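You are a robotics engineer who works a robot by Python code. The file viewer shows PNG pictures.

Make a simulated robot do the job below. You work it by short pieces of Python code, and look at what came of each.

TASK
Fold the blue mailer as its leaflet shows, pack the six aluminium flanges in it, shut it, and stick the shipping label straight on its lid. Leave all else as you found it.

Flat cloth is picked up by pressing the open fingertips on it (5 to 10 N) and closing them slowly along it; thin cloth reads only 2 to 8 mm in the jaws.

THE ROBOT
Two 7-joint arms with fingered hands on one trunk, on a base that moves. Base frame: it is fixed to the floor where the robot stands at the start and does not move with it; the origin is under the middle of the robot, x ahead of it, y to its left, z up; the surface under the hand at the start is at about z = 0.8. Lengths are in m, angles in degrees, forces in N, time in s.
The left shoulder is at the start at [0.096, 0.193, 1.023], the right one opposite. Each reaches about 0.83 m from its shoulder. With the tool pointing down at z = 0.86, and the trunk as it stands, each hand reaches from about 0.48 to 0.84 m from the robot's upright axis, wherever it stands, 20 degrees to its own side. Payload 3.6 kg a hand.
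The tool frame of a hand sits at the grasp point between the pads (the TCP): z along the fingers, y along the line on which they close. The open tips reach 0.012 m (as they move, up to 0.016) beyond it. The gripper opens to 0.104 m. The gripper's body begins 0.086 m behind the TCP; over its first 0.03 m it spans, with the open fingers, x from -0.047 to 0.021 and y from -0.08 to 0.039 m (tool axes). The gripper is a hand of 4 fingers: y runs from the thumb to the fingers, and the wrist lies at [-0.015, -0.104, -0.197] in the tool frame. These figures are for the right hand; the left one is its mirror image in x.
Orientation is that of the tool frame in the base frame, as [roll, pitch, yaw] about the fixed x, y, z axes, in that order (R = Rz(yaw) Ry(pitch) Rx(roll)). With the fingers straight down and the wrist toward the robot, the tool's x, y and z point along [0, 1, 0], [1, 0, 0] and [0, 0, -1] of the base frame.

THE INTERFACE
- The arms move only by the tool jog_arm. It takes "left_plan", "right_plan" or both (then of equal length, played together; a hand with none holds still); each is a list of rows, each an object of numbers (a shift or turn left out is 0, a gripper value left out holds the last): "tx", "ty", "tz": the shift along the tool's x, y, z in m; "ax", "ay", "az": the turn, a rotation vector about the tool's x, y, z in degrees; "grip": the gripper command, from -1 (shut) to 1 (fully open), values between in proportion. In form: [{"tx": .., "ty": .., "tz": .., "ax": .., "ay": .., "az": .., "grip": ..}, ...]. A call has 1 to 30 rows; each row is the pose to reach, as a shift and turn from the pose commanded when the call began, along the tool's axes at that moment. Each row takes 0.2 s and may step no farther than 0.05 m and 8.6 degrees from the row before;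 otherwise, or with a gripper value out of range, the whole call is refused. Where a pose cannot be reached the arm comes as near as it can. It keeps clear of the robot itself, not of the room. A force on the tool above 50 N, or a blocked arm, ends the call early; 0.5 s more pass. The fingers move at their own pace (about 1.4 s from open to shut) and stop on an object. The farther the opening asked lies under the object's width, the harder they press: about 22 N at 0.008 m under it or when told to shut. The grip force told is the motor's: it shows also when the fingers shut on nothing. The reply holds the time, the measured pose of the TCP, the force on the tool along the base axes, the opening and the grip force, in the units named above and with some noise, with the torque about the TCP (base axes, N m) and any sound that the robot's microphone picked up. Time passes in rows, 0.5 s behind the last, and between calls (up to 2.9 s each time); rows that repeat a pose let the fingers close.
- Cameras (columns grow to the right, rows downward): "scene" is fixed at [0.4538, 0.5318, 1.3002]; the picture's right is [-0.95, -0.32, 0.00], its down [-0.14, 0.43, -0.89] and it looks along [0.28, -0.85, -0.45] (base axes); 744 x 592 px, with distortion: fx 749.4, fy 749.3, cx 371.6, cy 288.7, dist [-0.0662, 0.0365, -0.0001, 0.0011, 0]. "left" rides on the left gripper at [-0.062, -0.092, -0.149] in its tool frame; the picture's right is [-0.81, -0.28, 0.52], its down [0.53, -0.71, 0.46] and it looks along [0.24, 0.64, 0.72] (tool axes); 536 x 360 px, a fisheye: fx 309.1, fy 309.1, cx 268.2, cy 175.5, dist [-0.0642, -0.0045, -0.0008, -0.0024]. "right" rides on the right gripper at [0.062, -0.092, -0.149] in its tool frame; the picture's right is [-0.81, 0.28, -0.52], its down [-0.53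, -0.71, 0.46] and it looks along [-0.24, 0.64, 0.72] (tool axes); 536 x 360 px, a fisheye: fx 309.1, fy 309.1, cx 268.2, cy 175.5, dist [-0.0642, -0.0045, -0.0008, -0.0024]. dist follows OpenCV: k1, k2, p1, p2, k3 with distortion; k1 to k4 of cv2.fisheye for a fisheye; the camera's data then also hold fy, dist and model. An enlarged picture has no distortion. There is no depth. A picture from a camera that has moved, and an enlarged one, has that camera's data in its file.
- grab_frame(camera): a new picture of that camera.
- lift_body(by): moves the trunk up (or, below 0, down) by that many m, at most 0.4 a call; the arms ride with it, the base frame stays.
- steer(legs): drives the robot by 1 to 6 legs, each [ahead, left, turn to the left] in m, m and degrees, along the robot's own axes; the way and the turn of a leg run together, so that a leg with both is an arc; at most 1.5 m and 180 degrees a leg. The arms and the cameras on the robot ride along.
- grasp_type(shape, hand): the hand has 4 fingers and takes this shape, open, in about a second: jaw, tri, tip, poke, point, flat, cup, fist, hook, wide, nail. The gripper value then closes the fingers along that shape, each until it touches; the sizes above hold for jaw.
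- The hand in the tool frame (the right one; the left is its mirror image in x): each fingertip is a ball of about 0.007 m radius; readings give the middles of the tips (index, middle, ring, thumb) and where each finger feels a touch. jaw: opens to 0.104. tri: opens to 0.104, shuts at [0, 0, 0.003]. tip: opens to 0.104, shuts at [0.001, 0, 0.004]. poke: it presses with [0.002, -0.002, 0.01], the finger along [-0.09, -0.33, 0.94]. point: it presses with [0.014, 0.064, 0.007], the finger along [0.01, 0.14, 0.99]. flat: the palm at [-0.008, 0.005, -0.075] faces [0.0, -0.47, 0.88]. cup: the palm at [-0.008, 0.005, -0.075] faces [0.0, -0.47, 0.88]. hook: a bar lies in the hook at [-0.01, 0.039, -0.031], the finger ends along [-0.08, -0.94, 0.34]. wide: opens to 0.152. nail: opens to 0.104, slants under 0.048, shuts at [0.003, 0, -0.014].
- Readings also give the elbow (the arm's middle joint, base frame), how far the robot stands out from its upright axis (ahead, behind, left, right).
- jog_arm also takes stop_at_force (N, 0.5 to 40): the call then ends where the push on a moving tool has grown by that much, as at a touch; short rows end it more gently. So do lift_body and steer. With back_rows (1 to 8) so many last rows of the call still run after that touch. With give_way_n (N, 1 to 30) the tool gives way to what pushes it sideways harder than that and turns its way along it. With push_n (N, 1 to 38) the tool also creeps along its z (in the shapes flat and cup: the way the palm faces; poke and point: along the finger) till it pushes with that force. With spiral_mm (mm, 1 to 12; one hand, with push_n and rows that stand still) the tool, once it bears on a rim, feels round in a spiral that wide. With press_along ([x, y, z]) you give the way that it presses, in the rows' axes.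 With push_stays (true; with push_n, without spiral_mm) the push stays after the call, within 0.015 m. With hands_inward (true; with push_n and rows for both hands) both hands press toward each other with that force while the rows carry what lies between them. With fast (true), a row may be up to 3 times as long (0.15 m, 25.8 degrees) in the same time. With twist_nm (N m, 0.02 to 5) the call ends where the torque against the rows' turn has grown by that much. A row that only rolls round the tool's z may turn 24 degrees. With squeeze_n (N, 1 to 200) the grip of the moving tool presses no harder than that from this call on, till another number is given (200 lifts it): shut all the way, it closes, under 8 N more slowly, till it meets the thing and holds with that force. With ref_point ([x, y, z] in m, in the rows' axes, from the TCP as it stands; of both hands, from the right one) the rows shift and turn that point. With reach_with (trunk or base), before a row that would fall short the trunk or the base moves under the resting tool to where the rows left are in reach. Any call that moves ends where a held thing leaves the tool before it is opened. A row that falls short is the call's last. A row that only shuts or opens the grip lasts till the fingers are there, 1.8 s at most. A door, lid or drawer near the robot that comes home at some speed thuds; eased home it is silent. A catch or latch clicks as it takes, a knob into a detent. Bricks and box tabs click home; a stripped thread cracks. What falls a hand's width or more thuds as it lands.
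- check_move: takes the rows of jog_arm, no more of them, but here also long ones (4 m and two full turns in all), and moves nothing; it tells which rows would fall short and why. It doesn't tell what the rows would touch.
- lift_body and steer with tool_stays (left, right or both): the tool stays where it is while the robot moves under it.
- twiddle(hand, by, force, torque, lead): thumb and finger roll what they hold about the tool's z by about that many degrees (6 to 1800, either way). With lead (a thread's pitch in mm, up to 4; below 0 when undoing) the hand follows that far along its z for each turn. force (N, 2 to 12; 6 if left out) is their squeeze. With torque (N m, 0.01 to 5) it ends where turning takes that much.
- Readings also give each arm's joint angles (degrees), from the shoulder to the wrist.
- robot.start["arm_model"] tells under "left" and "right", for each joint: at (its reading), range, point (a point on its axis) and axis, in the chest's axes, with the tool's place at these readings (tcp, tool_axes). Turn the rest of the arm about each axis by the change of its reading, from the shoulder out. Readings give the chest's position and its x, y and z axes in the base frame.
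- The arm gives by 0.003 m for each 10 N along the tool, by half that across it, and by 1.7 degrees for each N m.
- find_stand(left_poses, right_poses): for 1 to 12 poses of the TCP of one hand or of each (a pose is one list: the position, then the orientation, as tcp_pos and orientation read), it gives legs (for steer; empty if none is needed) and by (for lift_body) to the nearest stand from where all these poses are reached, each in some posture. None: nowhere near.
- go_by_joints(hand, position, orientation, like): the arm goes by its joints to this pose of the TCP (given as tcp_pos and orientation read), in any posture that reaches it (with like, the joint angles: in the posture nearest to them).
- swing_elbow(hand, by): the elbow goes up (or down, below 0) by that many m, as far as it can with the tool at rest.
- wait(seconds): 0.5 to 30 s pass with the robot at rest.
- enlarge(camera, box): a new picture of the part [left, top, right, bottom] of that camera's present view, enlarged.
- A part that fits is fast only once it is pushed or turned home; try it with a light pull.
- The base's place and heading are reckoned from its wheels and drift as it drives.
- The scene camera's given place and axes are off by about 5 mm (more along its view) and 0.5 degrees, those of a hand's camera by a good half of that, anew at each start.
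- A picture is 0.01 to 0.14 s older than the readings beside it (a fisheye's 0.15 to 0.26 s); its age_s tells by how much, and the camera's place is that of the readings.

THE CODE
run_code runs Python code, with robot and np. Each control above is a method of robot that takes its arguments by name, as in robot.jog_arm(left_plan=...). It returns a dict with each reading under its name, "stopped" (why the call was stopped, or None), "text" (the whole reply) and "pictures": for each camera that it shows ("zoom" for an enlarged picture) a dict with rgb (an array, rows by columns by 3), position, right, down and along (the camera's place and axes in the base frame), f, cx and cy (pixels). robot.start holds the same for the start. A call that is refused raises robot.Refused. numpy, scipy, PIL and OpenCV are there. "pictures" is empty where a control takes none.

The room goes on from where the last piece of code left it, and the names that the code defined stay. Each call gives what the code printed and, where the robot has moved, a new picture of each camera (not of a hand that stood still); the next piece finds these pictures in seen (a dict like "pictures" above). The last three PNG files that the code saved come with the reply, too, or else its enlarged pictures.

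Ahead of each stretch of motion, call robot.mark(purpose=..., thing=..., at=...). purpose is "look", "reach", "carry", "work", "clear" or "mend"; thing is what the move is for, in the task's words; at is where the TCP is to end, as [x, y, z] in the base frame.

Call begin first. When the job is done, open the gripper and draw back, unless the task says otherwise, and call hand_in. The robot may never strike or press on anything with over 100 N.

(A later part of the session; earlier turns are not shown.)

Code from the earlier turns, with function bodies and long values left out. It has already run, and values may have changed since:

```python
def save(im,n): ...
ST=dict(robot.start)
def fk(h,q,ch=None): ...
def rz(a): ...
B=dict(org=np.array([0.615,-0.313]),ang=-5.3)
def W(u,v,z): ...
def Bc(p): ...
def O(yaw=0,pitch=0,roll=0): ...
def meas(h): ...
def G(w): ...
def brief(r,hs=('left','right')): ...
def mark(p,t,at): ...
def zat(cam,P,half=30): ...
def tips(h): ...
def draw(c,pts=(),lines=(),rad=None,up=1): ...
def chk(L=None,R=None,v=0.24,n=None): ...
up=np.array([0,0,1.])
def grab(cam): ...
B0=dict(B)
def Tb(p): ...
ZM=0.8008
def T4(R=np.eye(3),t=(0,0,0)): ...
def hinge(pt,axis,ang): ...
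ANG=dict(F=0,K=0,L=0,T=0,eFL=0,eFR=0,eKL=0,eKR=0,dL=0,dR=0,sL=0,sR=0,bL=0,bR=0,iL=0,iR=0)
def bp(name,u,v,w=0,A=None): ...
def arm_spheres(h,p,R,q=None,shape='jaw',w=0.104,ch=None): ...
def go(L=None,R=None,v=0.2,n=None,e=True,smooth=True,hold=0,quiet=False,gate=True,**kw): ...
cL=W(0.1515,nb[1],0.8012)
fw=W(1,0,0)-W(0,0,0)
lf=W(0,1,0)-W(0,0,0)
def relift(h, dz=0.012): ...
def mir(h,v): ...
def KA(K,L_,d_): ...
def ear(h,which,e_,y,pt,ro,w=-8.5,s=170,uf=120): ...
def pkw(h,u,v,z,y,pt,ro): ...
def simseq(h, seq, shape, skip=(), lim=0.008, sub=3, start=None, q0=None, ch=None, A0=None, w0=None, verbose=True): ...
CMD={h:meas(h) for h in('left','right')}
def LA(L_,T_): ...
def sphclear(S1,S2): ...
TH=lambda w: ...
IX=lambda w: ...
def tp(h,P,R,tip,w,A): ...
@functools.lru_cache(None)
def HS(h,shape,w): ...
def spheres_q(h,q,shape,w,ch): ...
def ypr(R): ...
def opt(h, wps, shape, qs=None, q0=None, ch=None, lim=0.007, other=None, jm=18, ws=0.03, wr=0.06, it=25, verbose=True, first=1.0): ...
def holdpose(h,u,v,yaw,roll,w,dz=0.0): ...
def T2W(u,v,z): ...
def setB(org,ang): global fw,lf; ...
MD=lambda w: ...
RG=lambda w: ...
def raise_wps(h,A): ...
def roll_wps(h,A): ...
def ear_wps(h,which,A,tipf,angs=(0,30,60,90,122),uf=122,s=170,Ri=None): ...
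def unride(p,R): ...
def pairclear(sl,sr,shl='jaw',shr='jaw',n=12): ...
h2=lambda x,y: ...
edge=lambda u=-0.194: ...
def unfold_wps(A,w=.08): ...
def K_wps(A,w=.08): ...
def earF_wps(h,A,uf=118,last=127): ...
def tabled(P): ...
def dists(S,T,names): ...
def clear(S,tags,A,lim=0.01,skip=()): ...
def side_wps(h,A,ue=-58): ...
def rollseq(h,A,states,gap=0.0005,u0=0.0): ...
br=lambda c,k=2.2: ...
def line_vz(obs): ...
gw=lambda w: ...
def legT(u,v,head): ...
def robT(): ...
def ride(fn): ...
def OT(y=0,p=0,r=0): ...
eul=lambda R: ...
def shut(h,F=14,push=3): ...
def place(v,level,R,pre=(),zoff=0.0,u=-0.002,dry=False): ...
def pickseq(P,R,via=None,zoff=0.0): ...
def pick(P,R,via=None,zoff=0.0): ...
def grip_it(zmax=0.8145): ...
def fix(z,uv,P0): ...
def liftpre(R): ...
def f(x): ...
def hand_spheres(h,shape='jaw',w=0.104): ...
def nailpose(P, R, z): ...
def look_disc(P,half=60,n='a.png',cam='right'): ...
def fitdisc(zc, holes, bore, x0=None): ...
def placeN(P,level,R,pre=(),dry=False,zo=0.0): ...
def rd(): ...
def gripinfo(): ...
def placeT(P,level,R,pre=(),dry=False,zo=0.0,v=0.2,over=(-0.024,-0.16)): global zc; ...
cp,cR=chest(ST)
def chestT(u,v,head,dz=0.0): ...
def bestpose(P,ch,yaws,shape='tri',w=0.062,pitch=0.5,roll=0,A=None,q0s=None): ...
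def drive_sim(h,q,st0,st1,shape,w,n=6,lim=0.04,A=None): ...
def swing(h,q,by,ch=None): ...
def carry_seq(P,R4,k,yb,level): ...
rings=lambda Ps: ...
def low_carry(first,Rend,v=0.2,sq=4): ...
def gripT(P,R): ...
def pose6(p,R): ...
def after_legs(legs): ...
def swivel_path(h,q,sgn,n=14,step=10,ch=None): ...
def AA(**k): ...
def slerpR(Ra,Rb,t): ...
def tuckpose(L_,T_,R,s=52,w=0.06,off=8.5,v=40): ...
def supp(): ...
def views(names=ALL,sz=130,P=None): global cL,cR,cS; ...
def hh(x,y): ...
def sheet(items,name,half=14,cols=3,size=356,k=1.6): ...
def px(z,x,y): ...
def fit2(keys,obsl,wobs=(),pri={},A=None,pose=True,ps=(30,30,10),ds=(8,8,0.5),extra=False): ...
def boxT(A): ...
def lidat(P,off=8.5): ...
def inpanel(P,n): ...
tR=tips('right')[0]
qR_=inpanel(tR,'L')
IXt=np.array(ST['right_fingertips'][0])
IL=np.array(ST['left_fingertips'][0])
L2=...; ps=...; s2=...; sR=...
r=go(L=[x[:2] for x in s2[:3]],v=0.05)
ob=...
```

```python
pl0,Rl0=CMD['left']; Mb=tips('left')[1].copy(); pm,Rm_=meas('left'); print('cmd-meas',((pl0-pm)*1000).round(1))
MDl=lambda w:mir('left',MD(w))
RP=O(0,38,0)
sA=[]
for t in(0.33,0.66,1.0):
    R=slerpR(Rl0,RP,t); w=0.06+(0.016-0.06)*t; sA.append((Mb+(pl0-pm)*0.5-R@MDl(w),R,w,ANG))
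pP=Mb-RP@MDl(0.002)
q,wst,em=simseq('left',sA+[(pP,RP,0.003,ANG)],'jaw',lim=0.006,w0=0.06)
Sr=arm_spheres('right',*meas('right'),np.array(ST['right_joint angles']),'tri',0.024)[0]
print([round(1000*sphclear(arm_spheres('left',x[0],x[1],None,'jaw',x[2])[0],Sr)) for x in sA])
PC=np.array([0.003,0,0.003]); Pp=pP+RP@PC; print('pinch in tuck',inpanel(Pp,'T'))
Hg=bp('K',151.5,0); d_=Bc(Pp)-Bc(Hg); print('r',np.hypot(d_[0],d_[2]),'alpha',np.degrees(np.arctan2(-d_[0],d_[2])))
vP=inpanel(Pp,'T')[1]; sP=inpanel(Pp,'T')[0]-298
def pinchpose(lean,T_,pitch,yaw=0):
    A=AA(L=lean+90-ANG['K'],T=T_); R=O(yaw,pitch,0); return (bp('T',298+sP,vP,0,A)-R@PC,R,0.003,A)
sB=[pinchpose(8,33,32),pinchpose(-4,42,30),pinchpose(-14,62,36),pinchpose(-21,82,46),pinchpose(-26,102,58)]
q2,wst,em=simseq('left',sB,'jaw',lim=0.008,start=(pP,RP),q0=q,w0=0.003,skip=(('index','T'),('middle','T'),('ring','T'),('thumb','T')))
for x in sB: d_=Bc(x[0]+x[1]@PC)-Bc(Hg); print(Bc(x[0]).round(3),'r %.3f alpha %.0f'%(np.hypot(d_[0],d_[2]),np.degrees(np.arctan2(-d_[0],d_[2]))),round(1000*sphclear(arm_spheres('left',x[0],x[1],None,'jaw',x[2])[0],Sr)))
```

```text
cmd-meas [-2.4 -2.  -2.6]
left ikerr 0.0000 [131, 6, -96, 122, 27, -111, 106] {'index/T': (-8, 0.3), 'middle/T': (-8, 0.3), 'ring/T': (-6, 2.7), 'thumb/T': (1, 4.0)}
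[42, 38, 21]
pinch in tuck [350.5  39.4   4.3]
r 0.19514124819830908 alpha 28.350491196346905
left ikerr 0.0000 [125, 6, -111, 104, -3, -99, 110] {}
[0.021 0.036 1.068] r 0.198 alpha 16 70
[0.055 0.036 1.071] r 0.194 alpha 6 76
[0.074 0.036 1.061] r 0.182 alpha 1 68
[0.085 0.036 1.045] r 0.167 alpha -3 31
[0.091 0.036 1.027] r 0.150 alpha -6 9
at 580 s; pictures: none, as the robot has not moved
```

```python
RP=O(0,36,-18)
sA=[]
for t in(0.33,0.66,1.0):
    R=slerpR(Rl0,RP,t); w=0.06+(0.016-0.06)*t; sA.append((Mb+(pl0-pm)*0.5-R@MDl(w),R,w,ANG))
pP=Mb-RP@MDl(0.002)
q,wst,em=simseq('left',sA+[(pP,RP,0.003,ANG)],'jaw',lim=0.0,w0=0.06)
print([round(1000*sphclear(arm_spheres('left',x[0],x[1],None,'jaw',x[2])[0],Sr)) for x in sA])
Pp=pP+RP@PC; print('pinch in tuck',inpanel(Pp,'T')); vP=inpanel(Pp,'T')[1]; sP=inpanel(Pp,'T')[0]-298
def pinchpose(lean,T_,pitch,roll=-18):
    A=AA(L=lean+90-ANG['K'],T=T_); R=O(0,pitch,roll); return (bp('T',298+sP,vP,0,A)-R@PC,R,0.003,A)
sB=[pinchpose(8,34,30),pinchpose(-4,44,30),pinchpose(-14,63,36),pinchpose(-21,83,46),pinchpose(-26,102,58)]
q2,wst,em=simseq('left',sB,'jaw',lim=0.008,start=(pP,RP),q0=q,w0=0.003,skip=(('index','T'),('middle','T'),('ring','T'),('thumb','T')))
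# right hand: out from under the lid, to above the box's right front
pr0,Rr0=CMD['right']; AEnd=AA(L=-22,T=65)
pH,RH=holdpose('right',-0.046,-0.008,90,0,0.104); print(Bc(pH),ypr(RH))
sR=[(pr0-fw*0.012-lf*0.02-up*0.004,Rr0,0.03,sB[0][3]),(W(0.0,-0.05,0.955),slerpR(Rr0,RH,0.3),0.05,sB[1][3]),(W(-0.03,-0.10,0.94),slerpR(Rr0,RH,0.7),0.08,sB[3][3]),(W(-0.046,-0.10,0.925),RH,0.104,sB[4][3])]
qr,wst,em=simseq('right',sR,'tri',lim=0.015,w0=0.024)
print(pairclear(sB,sR,'jaw','tri'))
simseq('right',[(W(-0.046,-0.02,0.905),RH,.104,AEnd),(pH+up*0.04,RH,.104,AEnd),(pH,RH,.104,AEnd)],'tri',lim=0.02,start=sR[-1][:2],q0=qr,w0=.104,A0=AEnd,skip=('floor','table'))
```

```text
left ikerr 0.0000 [115, 18, -83, 130, 13, -98, 99] {'index/T': (-8, 0.3), 'middle/T': (-8, 0.3), 'ring/T': (-8, 2.7)}
[44, 40, 38]
pinch in tuck [353.1  40.2   3.5]
left ikerr 0.0000 [106, 21, -92, 111, -22, -77, 103] {}
[-0.046 -0.008  0.813] [90.     0.863  0.   ]
right ikerr 0.0000 [91, 63, -53, 101, -69, 81, 123] {}
[35, 84, 102, 115, 121, 126, 107, 99, 95, 95, 95, 75]
right ikerr 0.0000 [83, 52, -61, 102, -84, 66, 128] {'index/F': (11, 3.0), 'thumb/F': (18, 3.0), 'palm/F': (19, 3.0)}
at 580 s; pictures: none, as the robot has not moved
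```

```python
Rmid=O(35,0,0)
sR=[(pr0-fw*0.012-lf*0.02-up*0.004,Rr0,0.03,sB[0][3]),(W(0.005,-0.04,0.95),slerpR(Rr0,Rmid,0.45),0.04,sB[1][3]),(W(-0.015,-0.075,0.925),slerpR(Rr0,Rmid,0.95),0.06,sB[3][3]),(W(-0.035,-0.075,0.915),O(65,1,0),0.085,sB[4][3])]
qr,wst,em=simseq('right',sR,'tri',lim=0.015,w0=0.024)
print(pairclear(sB,sR,'jaw','tri'))
simseq('right',[(W(-0.046,-0.02,0.90),RH,.104,AEnd),(pH+up*0.04,RH,.104,AEnd),(pH,RH,.104,AEnd)],'tri',lim=0.02,start=sR[-1][:2],q0=qr,w0=.085,A0=AEnd,skip=('floor','table'))
chk(R=[x[:2] for x in sR])
mark('mend','blue mailer',pP)
r=go(L=[(x[0],x[1],G(x[2])) for x in sA]+[(pP,RP,G(0.0))],n=9,e=False,hold=2); brief(r,['right'])
cR=grab('right'); cL=grab('left'); save(draw(cR,list(tips('left')),[],up=2),'a.png'); save(draw(cL,[],[],up=2),'b.png')
```

```text
right ikerr 0.0000 [81, 64, -44, 112, 94, -70, -26] {}
[35, 73, 91, 99, 108, 111, 109, 93, 78, 67, 67, 72]
right ikerr 0.0000 [77, 49, -52, 102, 92, -72, -51] {'index/F': (11, 3.0), 'thumb/F': (18, 3.0), 'palm/F': (19, 3.0)}
['every row is in reach']
L uvz [ -18.9   38.  1054.1] ypr [  0.1  35.9 -18. ] F [3.9 0.3 1.2] w 0.0193 gf 17.1 q [115, 18, -83, 131, 14, -98, 100] elb [-0.13  0.39  1.11]
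  t | 583.0 | left_mean force: [2.31, -0.79, 0.38] | left_touch: [[-0.0066, 0.0084, 0.003], [0.0106, 0.0093, 0.0025], -, [-0.002, 0.0047, -0.0028]] | right_mean force: [-1.7, -0.31, -0.68] | right_touch: [[0.0134, 0.0217, 0.0082], -, -, -] | left joints allow a turn about the tool's z of: [100.0, -20.0]
R uvz [ 12.2  50.8 972.2] ypr [-50.2  -5.   87.9] F [-1.4 -1.2 -0.6] w 0.0236 gf 0.0 q [26, 5, -19, 134, -22, -46, 113] elb [-0.44 -0.09  0.82]
  t | 583.0 | left_mean force: [2.31, -0.79, 0.38] | left_touch: [[-0.0066, 0.0084, 0.003], [0.0106, 0.0093, 0.0025], -, [-0.002, 0.0047, -0.0028]] | right_mean force: [-1.7, -0.31, -0.68] | right_touch: [[0.0134, 0.0217, 0.0082], -, -, -] | left joints allow a turn about the tool's z of: [100.0, -20.0]
at 583 s; pictures: scene, left, a.png, b.png
```

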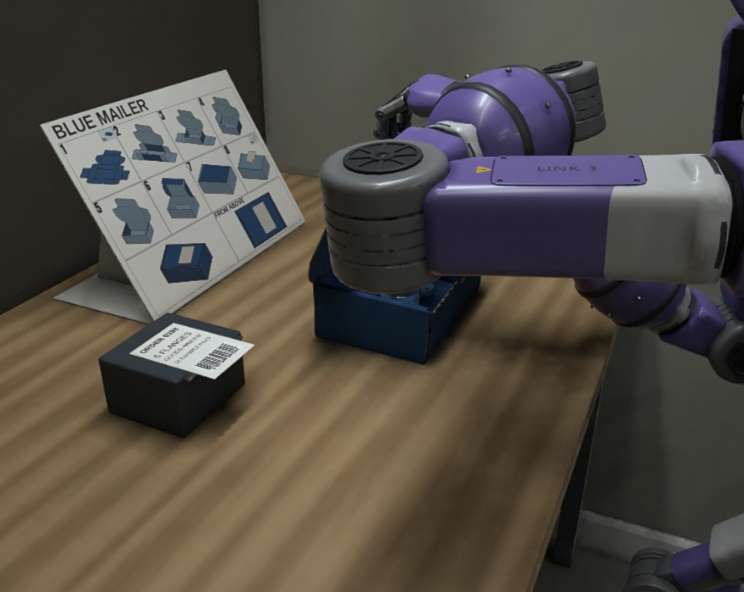

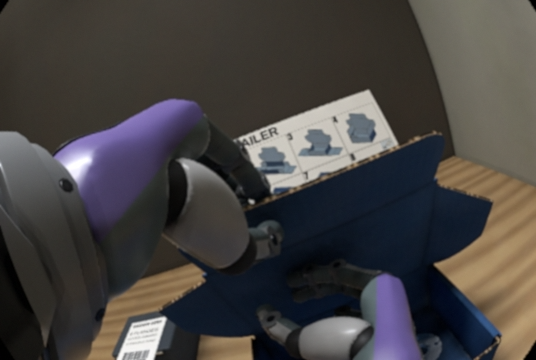

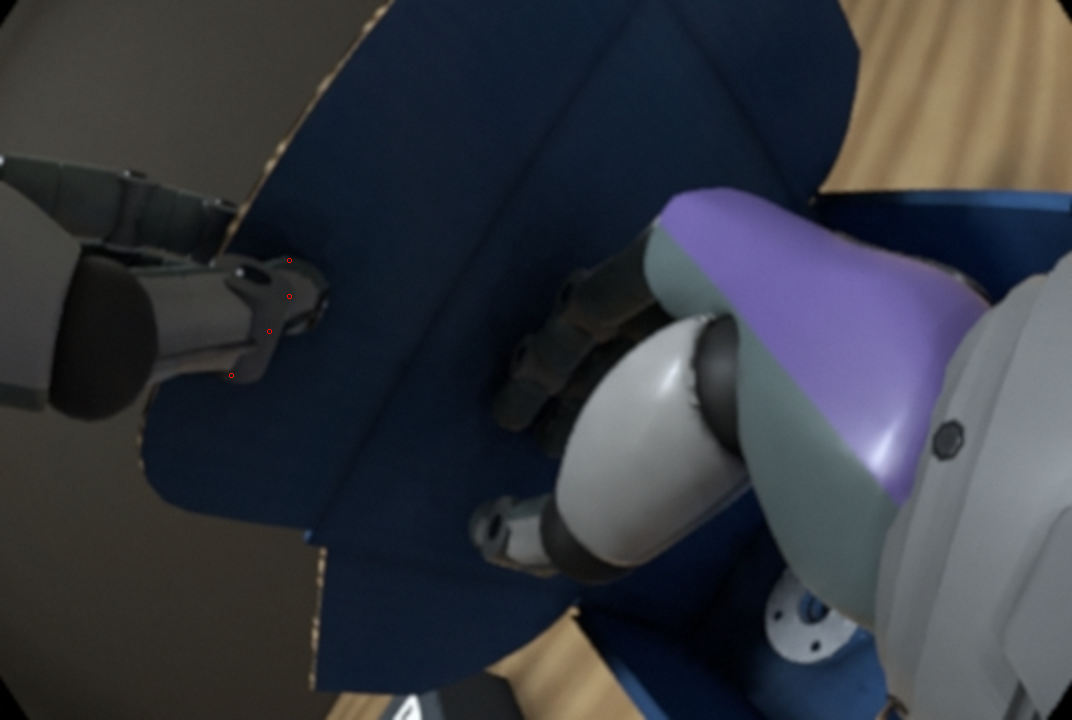

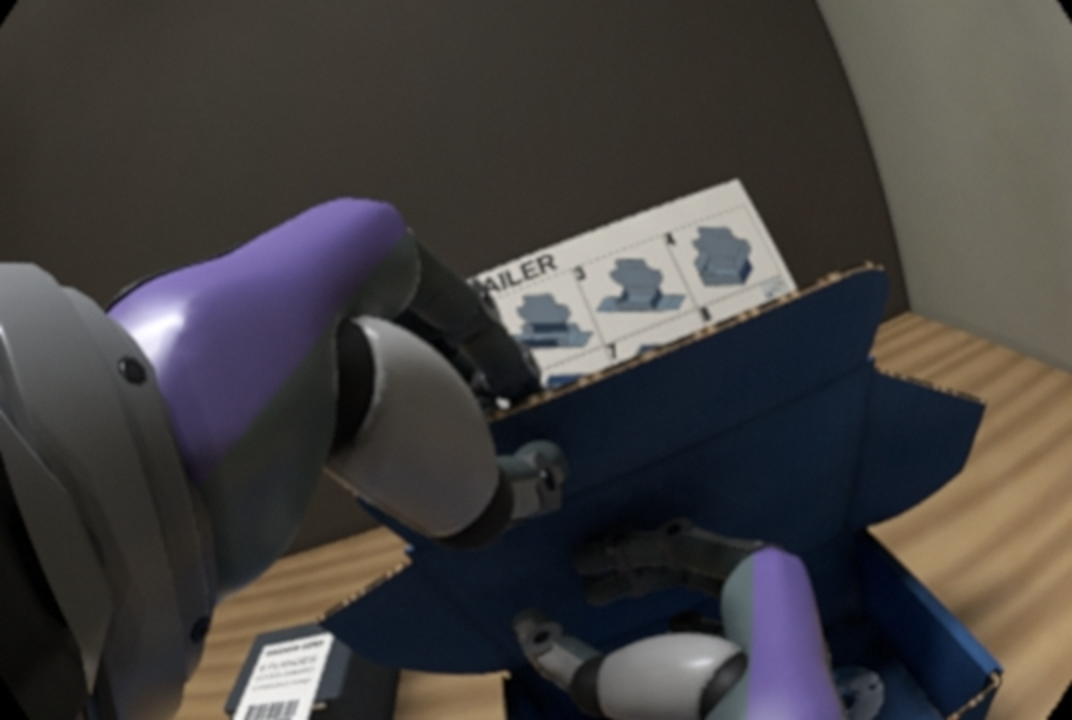

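```python
cS=zat('scene',W(0.0,0,0.86),110)
ob=[(cR,hh(307,537),'L',(298,107,0)),(cR,hh(314,690),'dL',(270,172,0)),(cR,hh(574,609),'K',(151.5,115,0)),(cR,hh(817,194),'K',(151.5,-115,0)),(cR,hh(147,478),'T',(363,96,0)),
(cL,hh(985,404),'dR',(270,-172,0)),(cL,hh(884,268),'T',(363,-96,0)),(cL,hh(1000,675),'F',(-151,-115,0)),(cL,hh(870,357),'L',(298,-107,0)),(cL,hh(407,548),'L',(298,107,0)),(cL,hh(324,619),'dL',(270,172,0)),(cL,hh(866,527),'K',(151.5,-115,0)),(cL,hh(507,674),'K',(151.5,115,0))]
ANG.update(T=22)
fit2(['L','T','dL','dR','K','ext'],ob,pri={'K':(86,2),'ext':(4,2)},ps=(10,10,5),ds=(1,1,0.1))
views(); print(ST['left_fingertips'])
PC=np.array([0.001,0.007,0.001]); pm,Rm_=meas('left'); Pp=pm+Rm_@PC; print('pinch in tuck',inpanel(Pp,'T'))
Hg=bp('K',151.5,0); d_=Bc(Pp)-Bc(Hg); print('r',np.hypot(d_[0],d_[2]),'alpha',np.degrees(np.arctan2(-d_[0],d_[2])))
```

```text
{'L': 25.4, 'T': 16.7, 'dL': 3.9, 'dR': 35.0, 'K': 87.1, 'ext': 5.9} pose [ 0.7047 -0.3747] -6.26 moved [ 6.8 -2.5 -0.4] soff [-0.0081 -0.0061  0.0022] extra [0. 0.] res mm [3.5 2.4 6.  9.3 2.2 1.5 1.3 1.8 1.  1.3 5.  6.9 2.4]
[[-0.0063, 0.0131, 0.003], [0.0116, 0.0143, 0.003], [0.0276, 0.0236, -0.0007], [-0.002, -0.0008, -0.0023]]
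pinch in tuck [355.2  40.2   6.4]
r 0.20659126272447825 alpha 28.831869483437643
at 583 s; pictures: a.png, b.png, c.png
```

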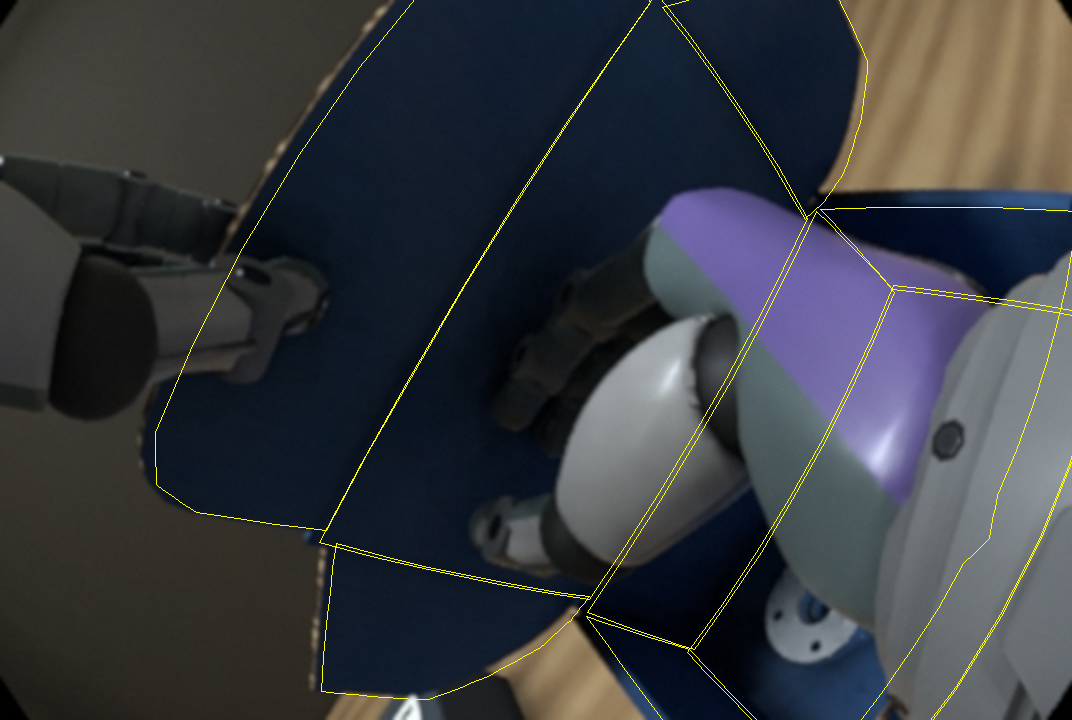

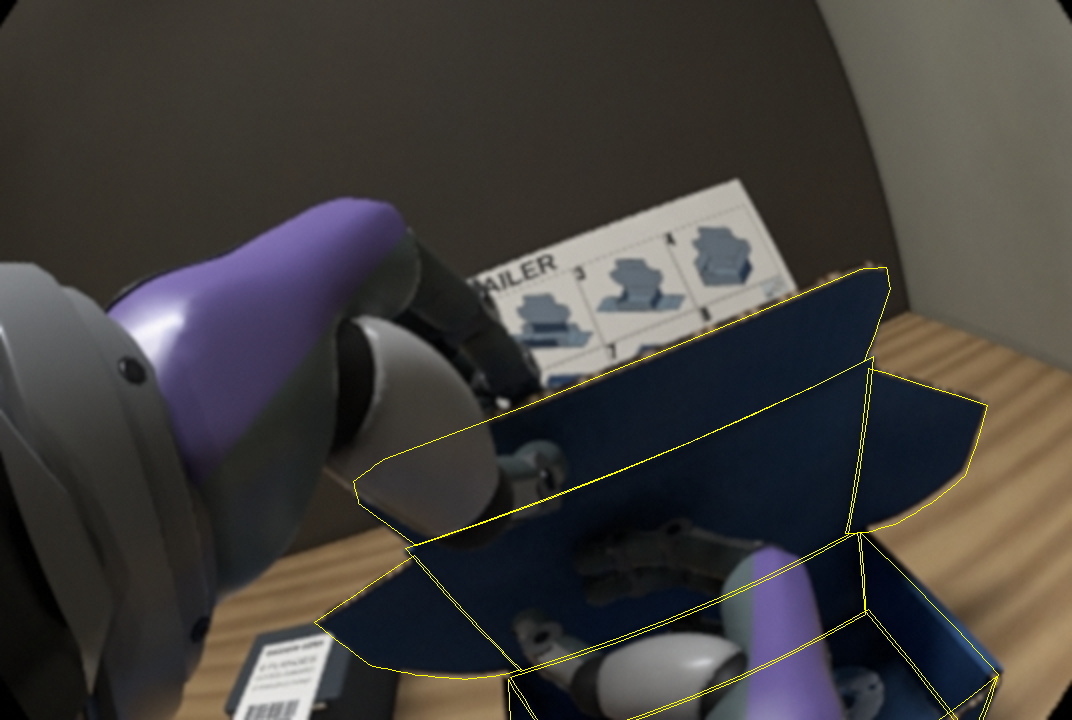

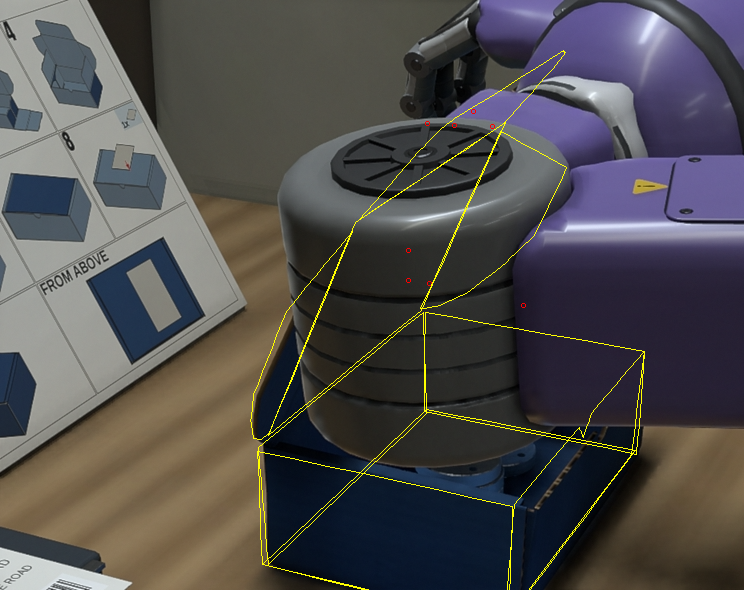

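```python
def boxT(A):
    T={'floor':T4(rz(B['ang']),[B['org'][0],B['org'][1],ZM])}; tx=lambda k:T4(np.eye(3),[A.get(k,0)/1000,0,0])
    T['F']=T['floor']@hinge((-76,0),(0,1,0),A['F']); T['K']=T['floor']@hinge((76,0),(0,-1,0),A['K']); T['K2']=T['K']@tx('kz')
    T['L']=T['K2']@hinge((151.5,0),(0,-1,0),A['L'])@tx('ext'); T['T']=T['L']@hinge((298,0),(0,-1,0),A['T'])
    for n,s in(('L',1),('R',-1)):
        T['eF'+n]=T['F']@hinge((0,s*115),(s,0,0),A['eF'+n]); T['eK'+n]=T['K']@hinge((0,s*115),(s,0,0),A['eK'+n])
        T['d'+n]=T['L']@hinge((0,s*106),(s,0,0),A['d'+n])
        T['s'+n]=T['floor']@hinge((0,s*118.5),(s,0,0),A['s'+n]); T['b'+n]=T['s'+n]@hinge((0,s*193),(s,0,0),A['b'+n]); T['i'+n]=T['b'+n]@hinge((0,s*200),(s,0,0),A['i'+n])
    return T
ANG['kz']=3.0; ob=[(c,uv,'K2' if n=='K' else n,q) for c,uv,n,q in ob]
fit2(['L','T','dL','dR','K','ext','kz'],ob,pri={'K':(86,2),'ext':(2,2),'kz':(3,3)},ps=(10,10,5),ds=(1,1,0.1))
Hg=bp('K2',151.5,0); hb=Bc(Hg); d_=Bc(Pp)-hb; r0=np.hypot(d_[0],d_[2]); a0=np.degrees(np.arctan2(-d_[0],d_[2])); print('r',r0,'alpha',a0,inpanel(Pp,'T'))
vP=Bc(Pp)[1]; sP=inpanel(Pp,'T')[0]-298; LL=146.5+ANG['ext']
def rT(T_): return np.sqrt(LL**2+sP**2+2*LL*sP*np.cos(np.radians(T_)))/1000
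def polar(r,al,pitch,T_):
    R=O(0,pitch,-18); P=W(hb[0]-r*np.sin(np.radians(al)),vP,hb[2]+r*np.cos(np.radians(al))); lean=al-np.degrees(np.arcsin(sP*np.sin(np.radians(T_))/1000/r))
    return (P-R@PC,R,0.003,AA(L=lean+90-ANG['K'],T=T_))
print([round(rT(t),4) for t in(0,20,35,60,80,102)])
sB=[polar(r0,20,39,20),polar(r0-0.002,10,41,24),polar(rT(45),3,44,45),polar(rT(70),0,52,70),polar(rT(88),-2,59,88),polar(rT(104),-4,66,104)]
q2,wst,em=simseq('left',sB,'jaw',lim=0.008,w0=0.003,skip=(('index','T'),('middle','T'),('ring','T'),('thumb','T')))
sR=[(x[0],x[1],x[2],sB[i][3]) for x,i in zip(sR,(0,2,4,5))]; qr,wst,em=simseq('right',sR,'tri',lim=0.015,w0=0.024)
print(pairclear(sB,sR,'jaw','tri')); chk(L=[x[:2] for x in sB],R=[x[:2] for x in sR])
```

```text
{'L': 19.0, 'T': 18.3, 'dL': 4.3, 'dR': 35.2, 'K': 92.3, 'ext': -4.0, 'kz': 8.7} pose [ 0.7046 -0.375 ] -6.55 moved [-0.1 -0.4 -0.3] soff [-0.0081 -0.0061  0.0022] extra [0. 0.] res mm [3.  2.2 2.1 3.1 1.7 3.3 2.  2.  2.  1.9 4.9 2.6 0.4]
r 0.19561357619125364 alpha 28.27545777693645 [354.5  40.5   6.3]
[np.float64(0.199), np.float64(0.1966), np.float64(0.1916), np.float64(0.1776), np.float64(0.1622), np.float64(0.142)]
left ikerr 0.0000 [106, 20, -99, 109, -34, -78, 110] {}
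right ikerr 0.0000 [81, 64, -44, 112, 94, -69, -26] {}
[19, 45, 67, 84, 85, 84, 82, 78, 69, 62, 64, 66]
['every row is in reach']
at 583 s; pictures: scene
```

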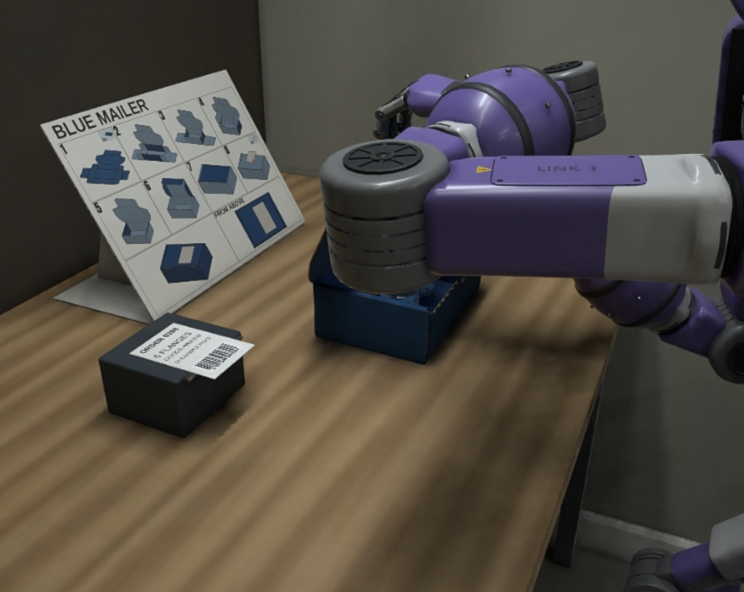

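```python
ANG.update(kz=3.0,ext=2.0,K=87)
fit2(['L','T','dL','dR','K'],[o for i,o in enumerate(ob) if i not in(3,11)],pri={'K':(86,1.5)},ps=(10,10,5),ds=(1,1,0.1))
Hg=bp('K2',151.5,0); hb=Bc(Hg); d_=Bc(Pp)-hb; r0=np.hypot(d_[0],d_[2]); a0=np.degrees(np.arctan2(-d_[0],d_[2])); print('r',r0,'alpha',a0,inpanel(Pp,'T'))
vP=Bc(Pp)[1]; sP=inpanel(Pp,'T')[0]-298; LL=146.5+ANG['ext']; print([round(rT(t),4) for t in(0,20,35,60,80,102)])
sB=[polar(r0-0.001,20,39,20),polar(r0-0.004,10,41,26),polar(rT(45),3,44,45),polar(rT(68),0,52,68)]
sR=[(x[0],x[1],x[2],sB[i][3]) for x,i in zip(sR,(0,1,2,3))]; qr,wst,em=simseq('right',sR,'tri',lim=0.015,w0=0.024); print(pairclear(sB,sR,'jaw','tri'))
mark('work','blue mailer',polar(rT(104),-4,66,104)[0])
r=go(L=[x[:2] for x in sB],R=[(x[0],x[1],G(x[2])) for x in sR],n=20); print(ST['left_fingertips'])
ANG.update(sB[-1][3]); views()
```

```text
{'L': 26.2, 'T': 16.3, 'dL': 2.4, 'dR': 35.2, 'K': 86.7} pose [ 0.7037 -0.3747] -5.67 moved [-0.9  0.3  0.9] soff [-0.0081 -0.0061  0.0022] extra [0. 0.] res mm [4.5 2.5 4.  3.  0.  0.8 1.  0.5 0.5 4.9 0.6]
r 0.203694996613768 alpha 29.080952670715487 [356.   40.6   6. ]
[np.float64(0.2065), np.float64(0.204), np.float64(0.1988), np.float64(0.1845), np.float64(0.1685), np.float64(0.1478)]
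right ikerr 0.0000 [81, 64, -44, 112, 94, -69, -26] {}
[19, 42, 62, 82, 88, 91, 92, 89, 81, 75, 75, 79]
L uvz [  73.4   41.2 1062.4] ypr [ -0.2  52.7 -17.9] F [ 0.9  0.8 13.7] w 0.0086 gf 21.9 q [114, 21, -90, 115, -9, -80, 101] elb [-0.14  0.4   1.09]
R uvz [-42.8 -70.5 916.6] ypr [64.8  0.9  0. ] F [-0.2 -0.1 -0.6] w 0.0878 gf 0.0 q [84, 65, -48, 112, 94, -68, -26] elb [-0.31 -0.34  1.06]
  t | 587.6 | left_touch: [[-0.0035, 0.0102, 0.002], [0.0108, 0.0065, 0.0021], [0.027, 0.0068, -0.0028], [-0.0013, 0.0067, 0.0006]] | left joints allow a turn about the tool's z of: [360.0, -90.0] | right joints allow a turn about the tool's z of: [100.0, -150.0]
[[-0.0032, 0.0129, 0.0041], [0.0116, 0.0125, 0.0041], [0.0277, 0.0116, -0.001], [-0.001, 0.0031, -0.0023]]
at 588 s; pictures: scene, right, left, a.png, b.png, c.png
```

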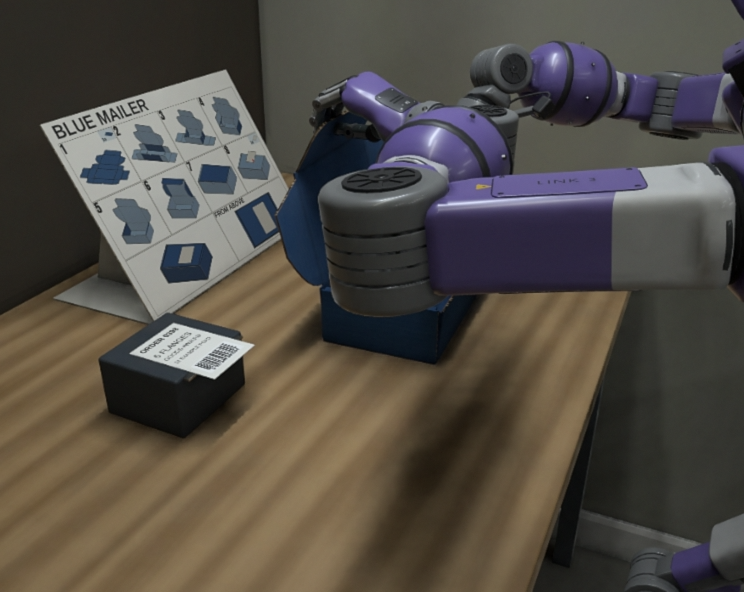

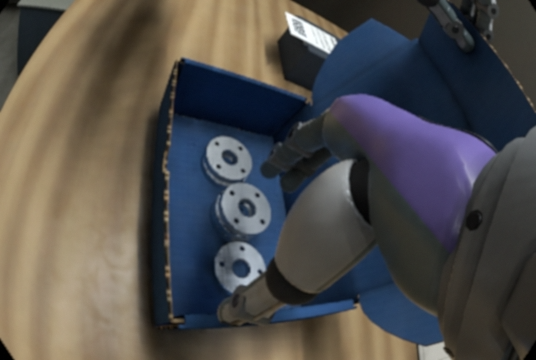

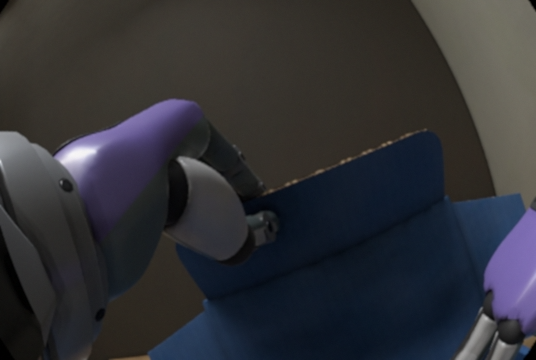

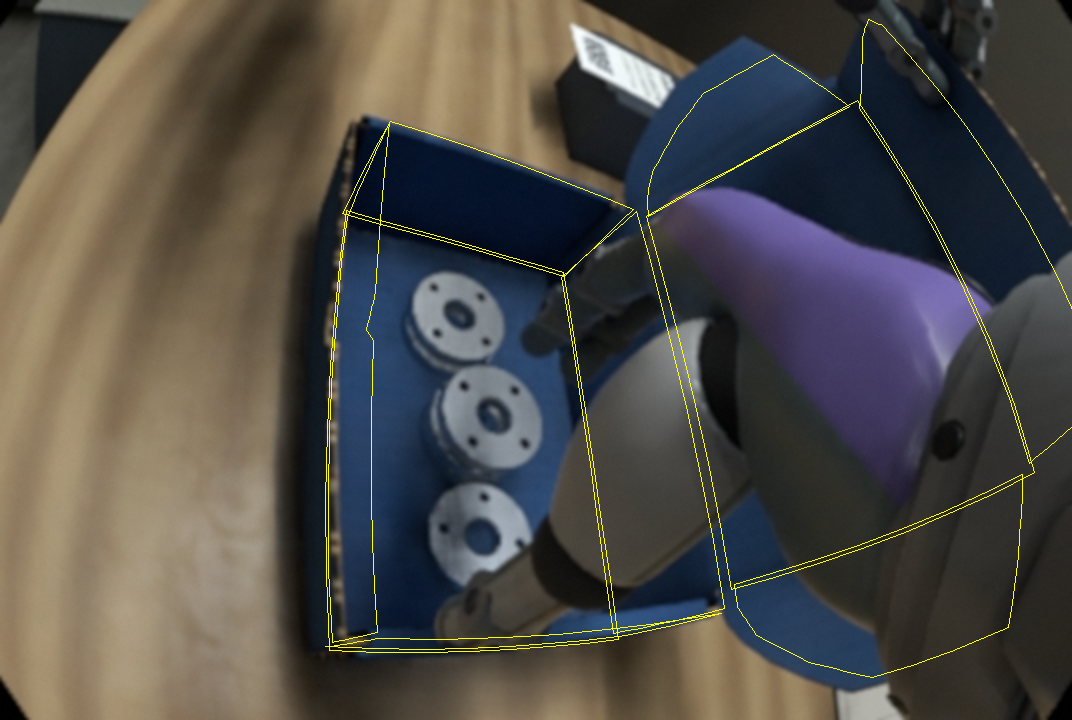

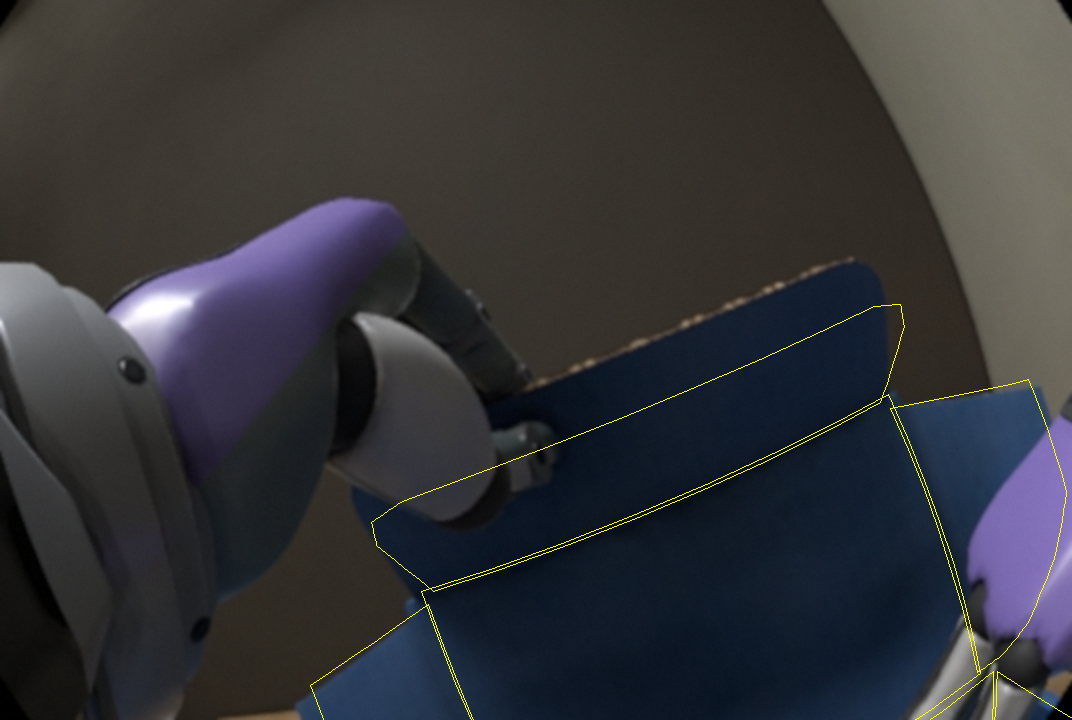

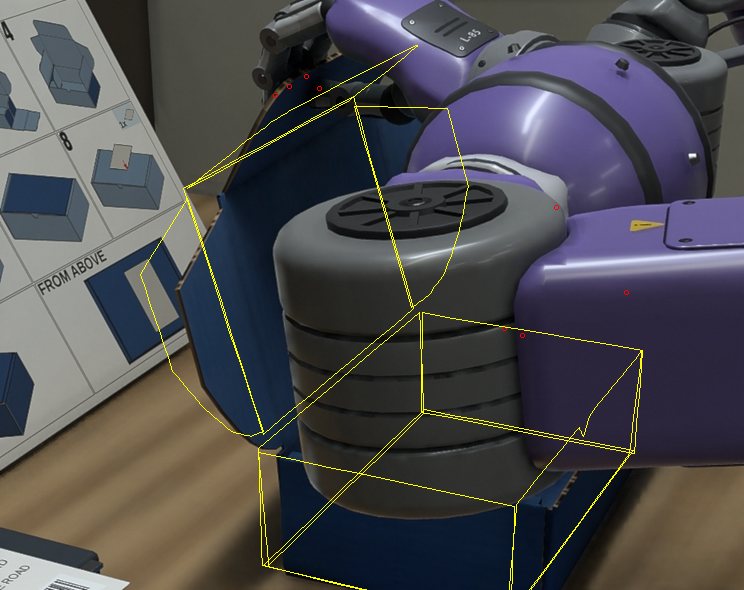

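```python
ob=[(cR,hh(357,124),'F',(-151,115,0)),(cR,hh(335,656),'F',(-151,-115,0)),(cR,hh(718,601),'K2',(151.5,-115,0)),(cR,hh(835,77),'L',(298,107,0)),(cR,hh(744,37),'dL',(270,172,0)),(cR,hh(853,690),'dR',(216,-172,0)),
(cL,hh(897,392),'L',(298,-107,0)),(cL,hh(406,603),'L',(298,107,0)),(cL,hh(1041,387),'dR',(270,-172,0)),(cL,hh(298,707),'dL',(270,172,0)),(cL,hh(872,268),'T',(363,-96,0)),(cL,hh(352,497),'T',(363,96,0))]
ANG.update(T=50,L=-10)
fit2(['L','T','dL','dR','K','F'],ob,pri={'K':(86,1.5),'F':(87,1.5)},ps=(15,15,5),ds=(1,1,0.1)); views()
pm,Rm_=meas('left'); Pp=pm+Rm_@PC; Hg=bp('K2',151.5,0); hb=Bc(Hg); d_=Bc(Pp)-hb; r0=np.hypot(d_[0],d_[2]); a0=np.degrees(np.arctan2(-d_[0],d_[2])); print('r',r0,'alpha',a0,inpanel(Pp,'T'), (CMD['left'][0]-pm)*1000)
```

```text
{'L': -12.8, 'T': 49.6, 'dL': -0.3, 'dR': 36.0, 'K': 86.7, 'F': 88.2} pose [ 0.6896 -0.3766] -3.06 moved [-14.2  -1.9   2.6] soff [-0.0081 -0.0061  0.0022] extra [0. 0.] res mm [3.4 4.9 3.2 1.5 3.9 3.2 1.7 2.6 2.8 2.8 3.8 4.8]
r 0.1885555149794303 alpha -4.240180548878478 [350.9  40.9  -2.3] [ 1.7225 -1.3879 -9.448 ]
at 588 s; pictures: a.png, b.png, c.png
```

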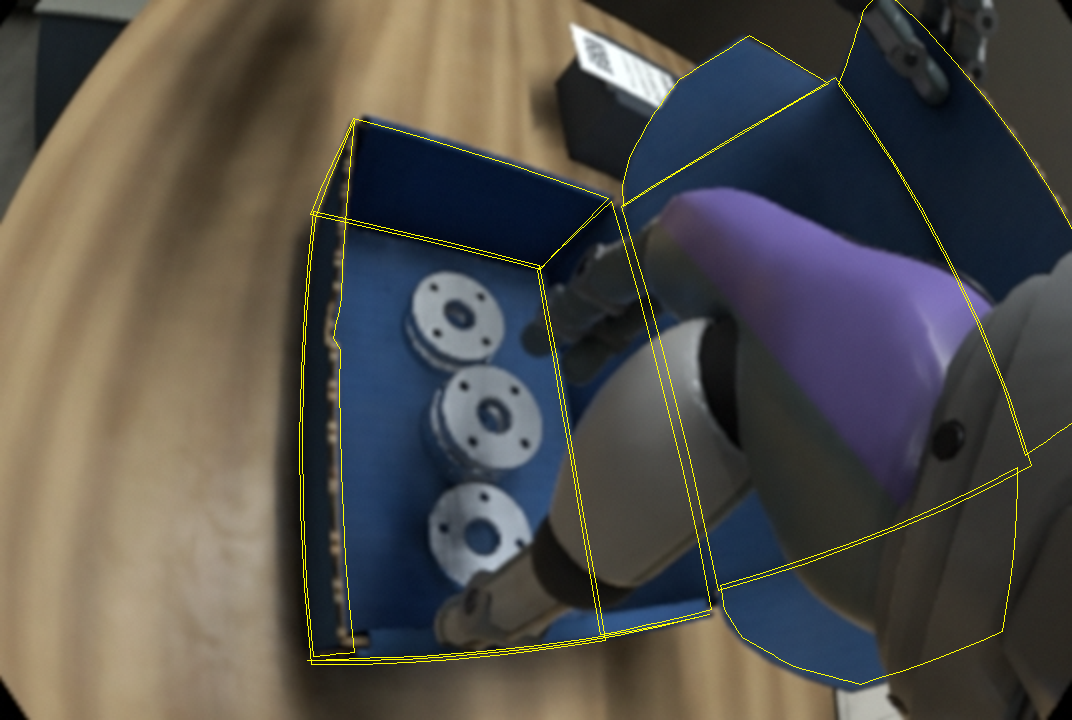

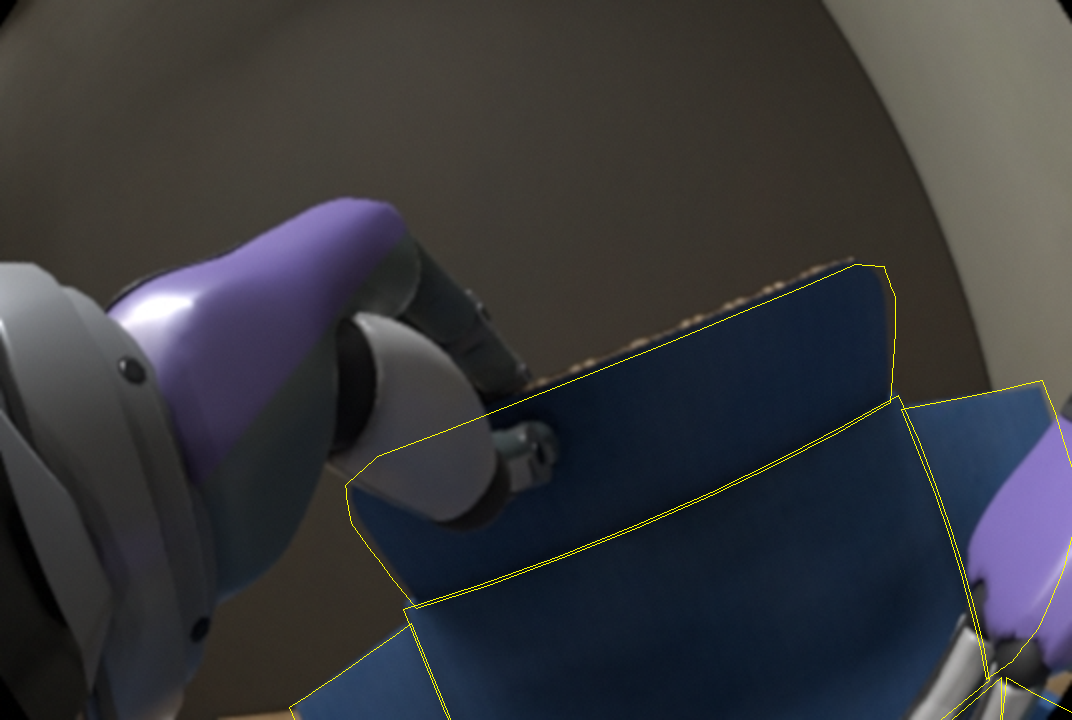

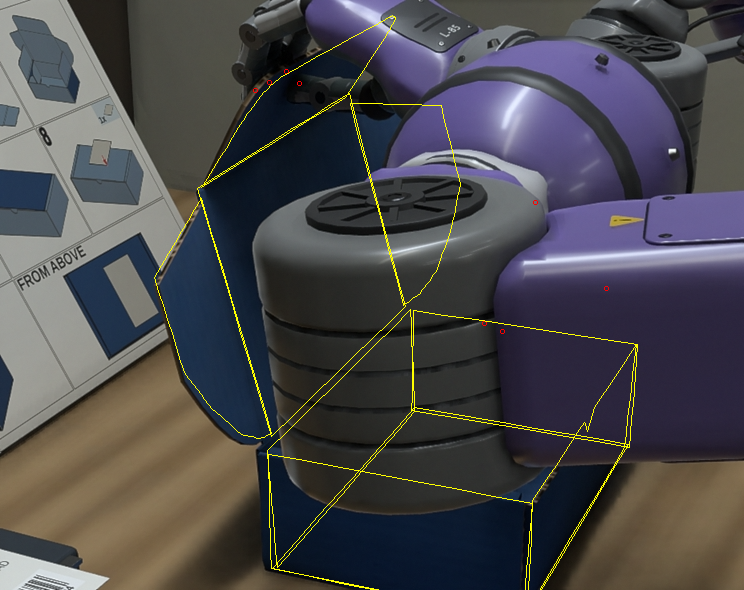

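```python
vP=Bc(Pp)[1]; sP=inpanel(Pp,'T')[0]-298; off=CMD['left'][0]-pm; yaw0=ypr(CMD['left'][1])[0]
def pol2(T_,al,pitch,k):
    x=polar(rT(T_),al,pitch,T_); R=O(yaw0,pitch,-18); return (x[0]+x[1]@PC-R@PC+off*k,R,0.003,x[3])
sB=[pol2(70,-3,58,0.85),pol2(87,-2,65,0.72),pol2(102,-1,72,0.65)]
q2,wst,em=simseq('left',sB,'jaw',lim=0.008,w0=0.003,skip=(('index','T'),('middle','T'),('ring','T'),('thumb','T')))
Sr=arm_spheres('right',*meas('right'),np.array(ST['right_joint angles']),'tri',0.088)[0]
print(round(1000*sphclear(arm_spheres('left',sB[-1][0],sB[-1][1],q2,'jaw',0.003)[0],Sr)))
```

```text
left ikerr 0.0000 [105, 19, -103, 108, -43, -83, 111] {}
69
at 588 s; pictures: none, as the robot has not moved
```

```python
r=go(L=[x[:2] for x in sB],v=0.06); print(ST['left_fingertips'])
ANG.update(sB[-1][3]); views()
```

```text
L uvz [  80.3   40.9 1017.8] ypr [ -2.9  72.6 -17.7] F [ 0. -2.  7.] w 0.0081 gf 21.7 q [104, 19, -102, 109, -43, -83, 111] elb [-0.12  0.41  1.04]
  t | 590.3 | left_touch: [[-0.0057, 0.0067, 0.0041], [0.0117, 0.0079, 0.0059], [0.0285, 0.0075, 0.0021], [-0.0015, 0.0026, -0.0018]] | left joints allow a turn about the tool's z of: [140.0, -140.0]
[[-0.0064, 0.0114, 0.0028], [0.0116, 0.0125, 0.0041], [0.0275, 0.0133, 0.001], [-0.0016, -0.0017, -0.0005]]
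at 590 s; pictures: scene, left, a.png, b.png, c.png
```

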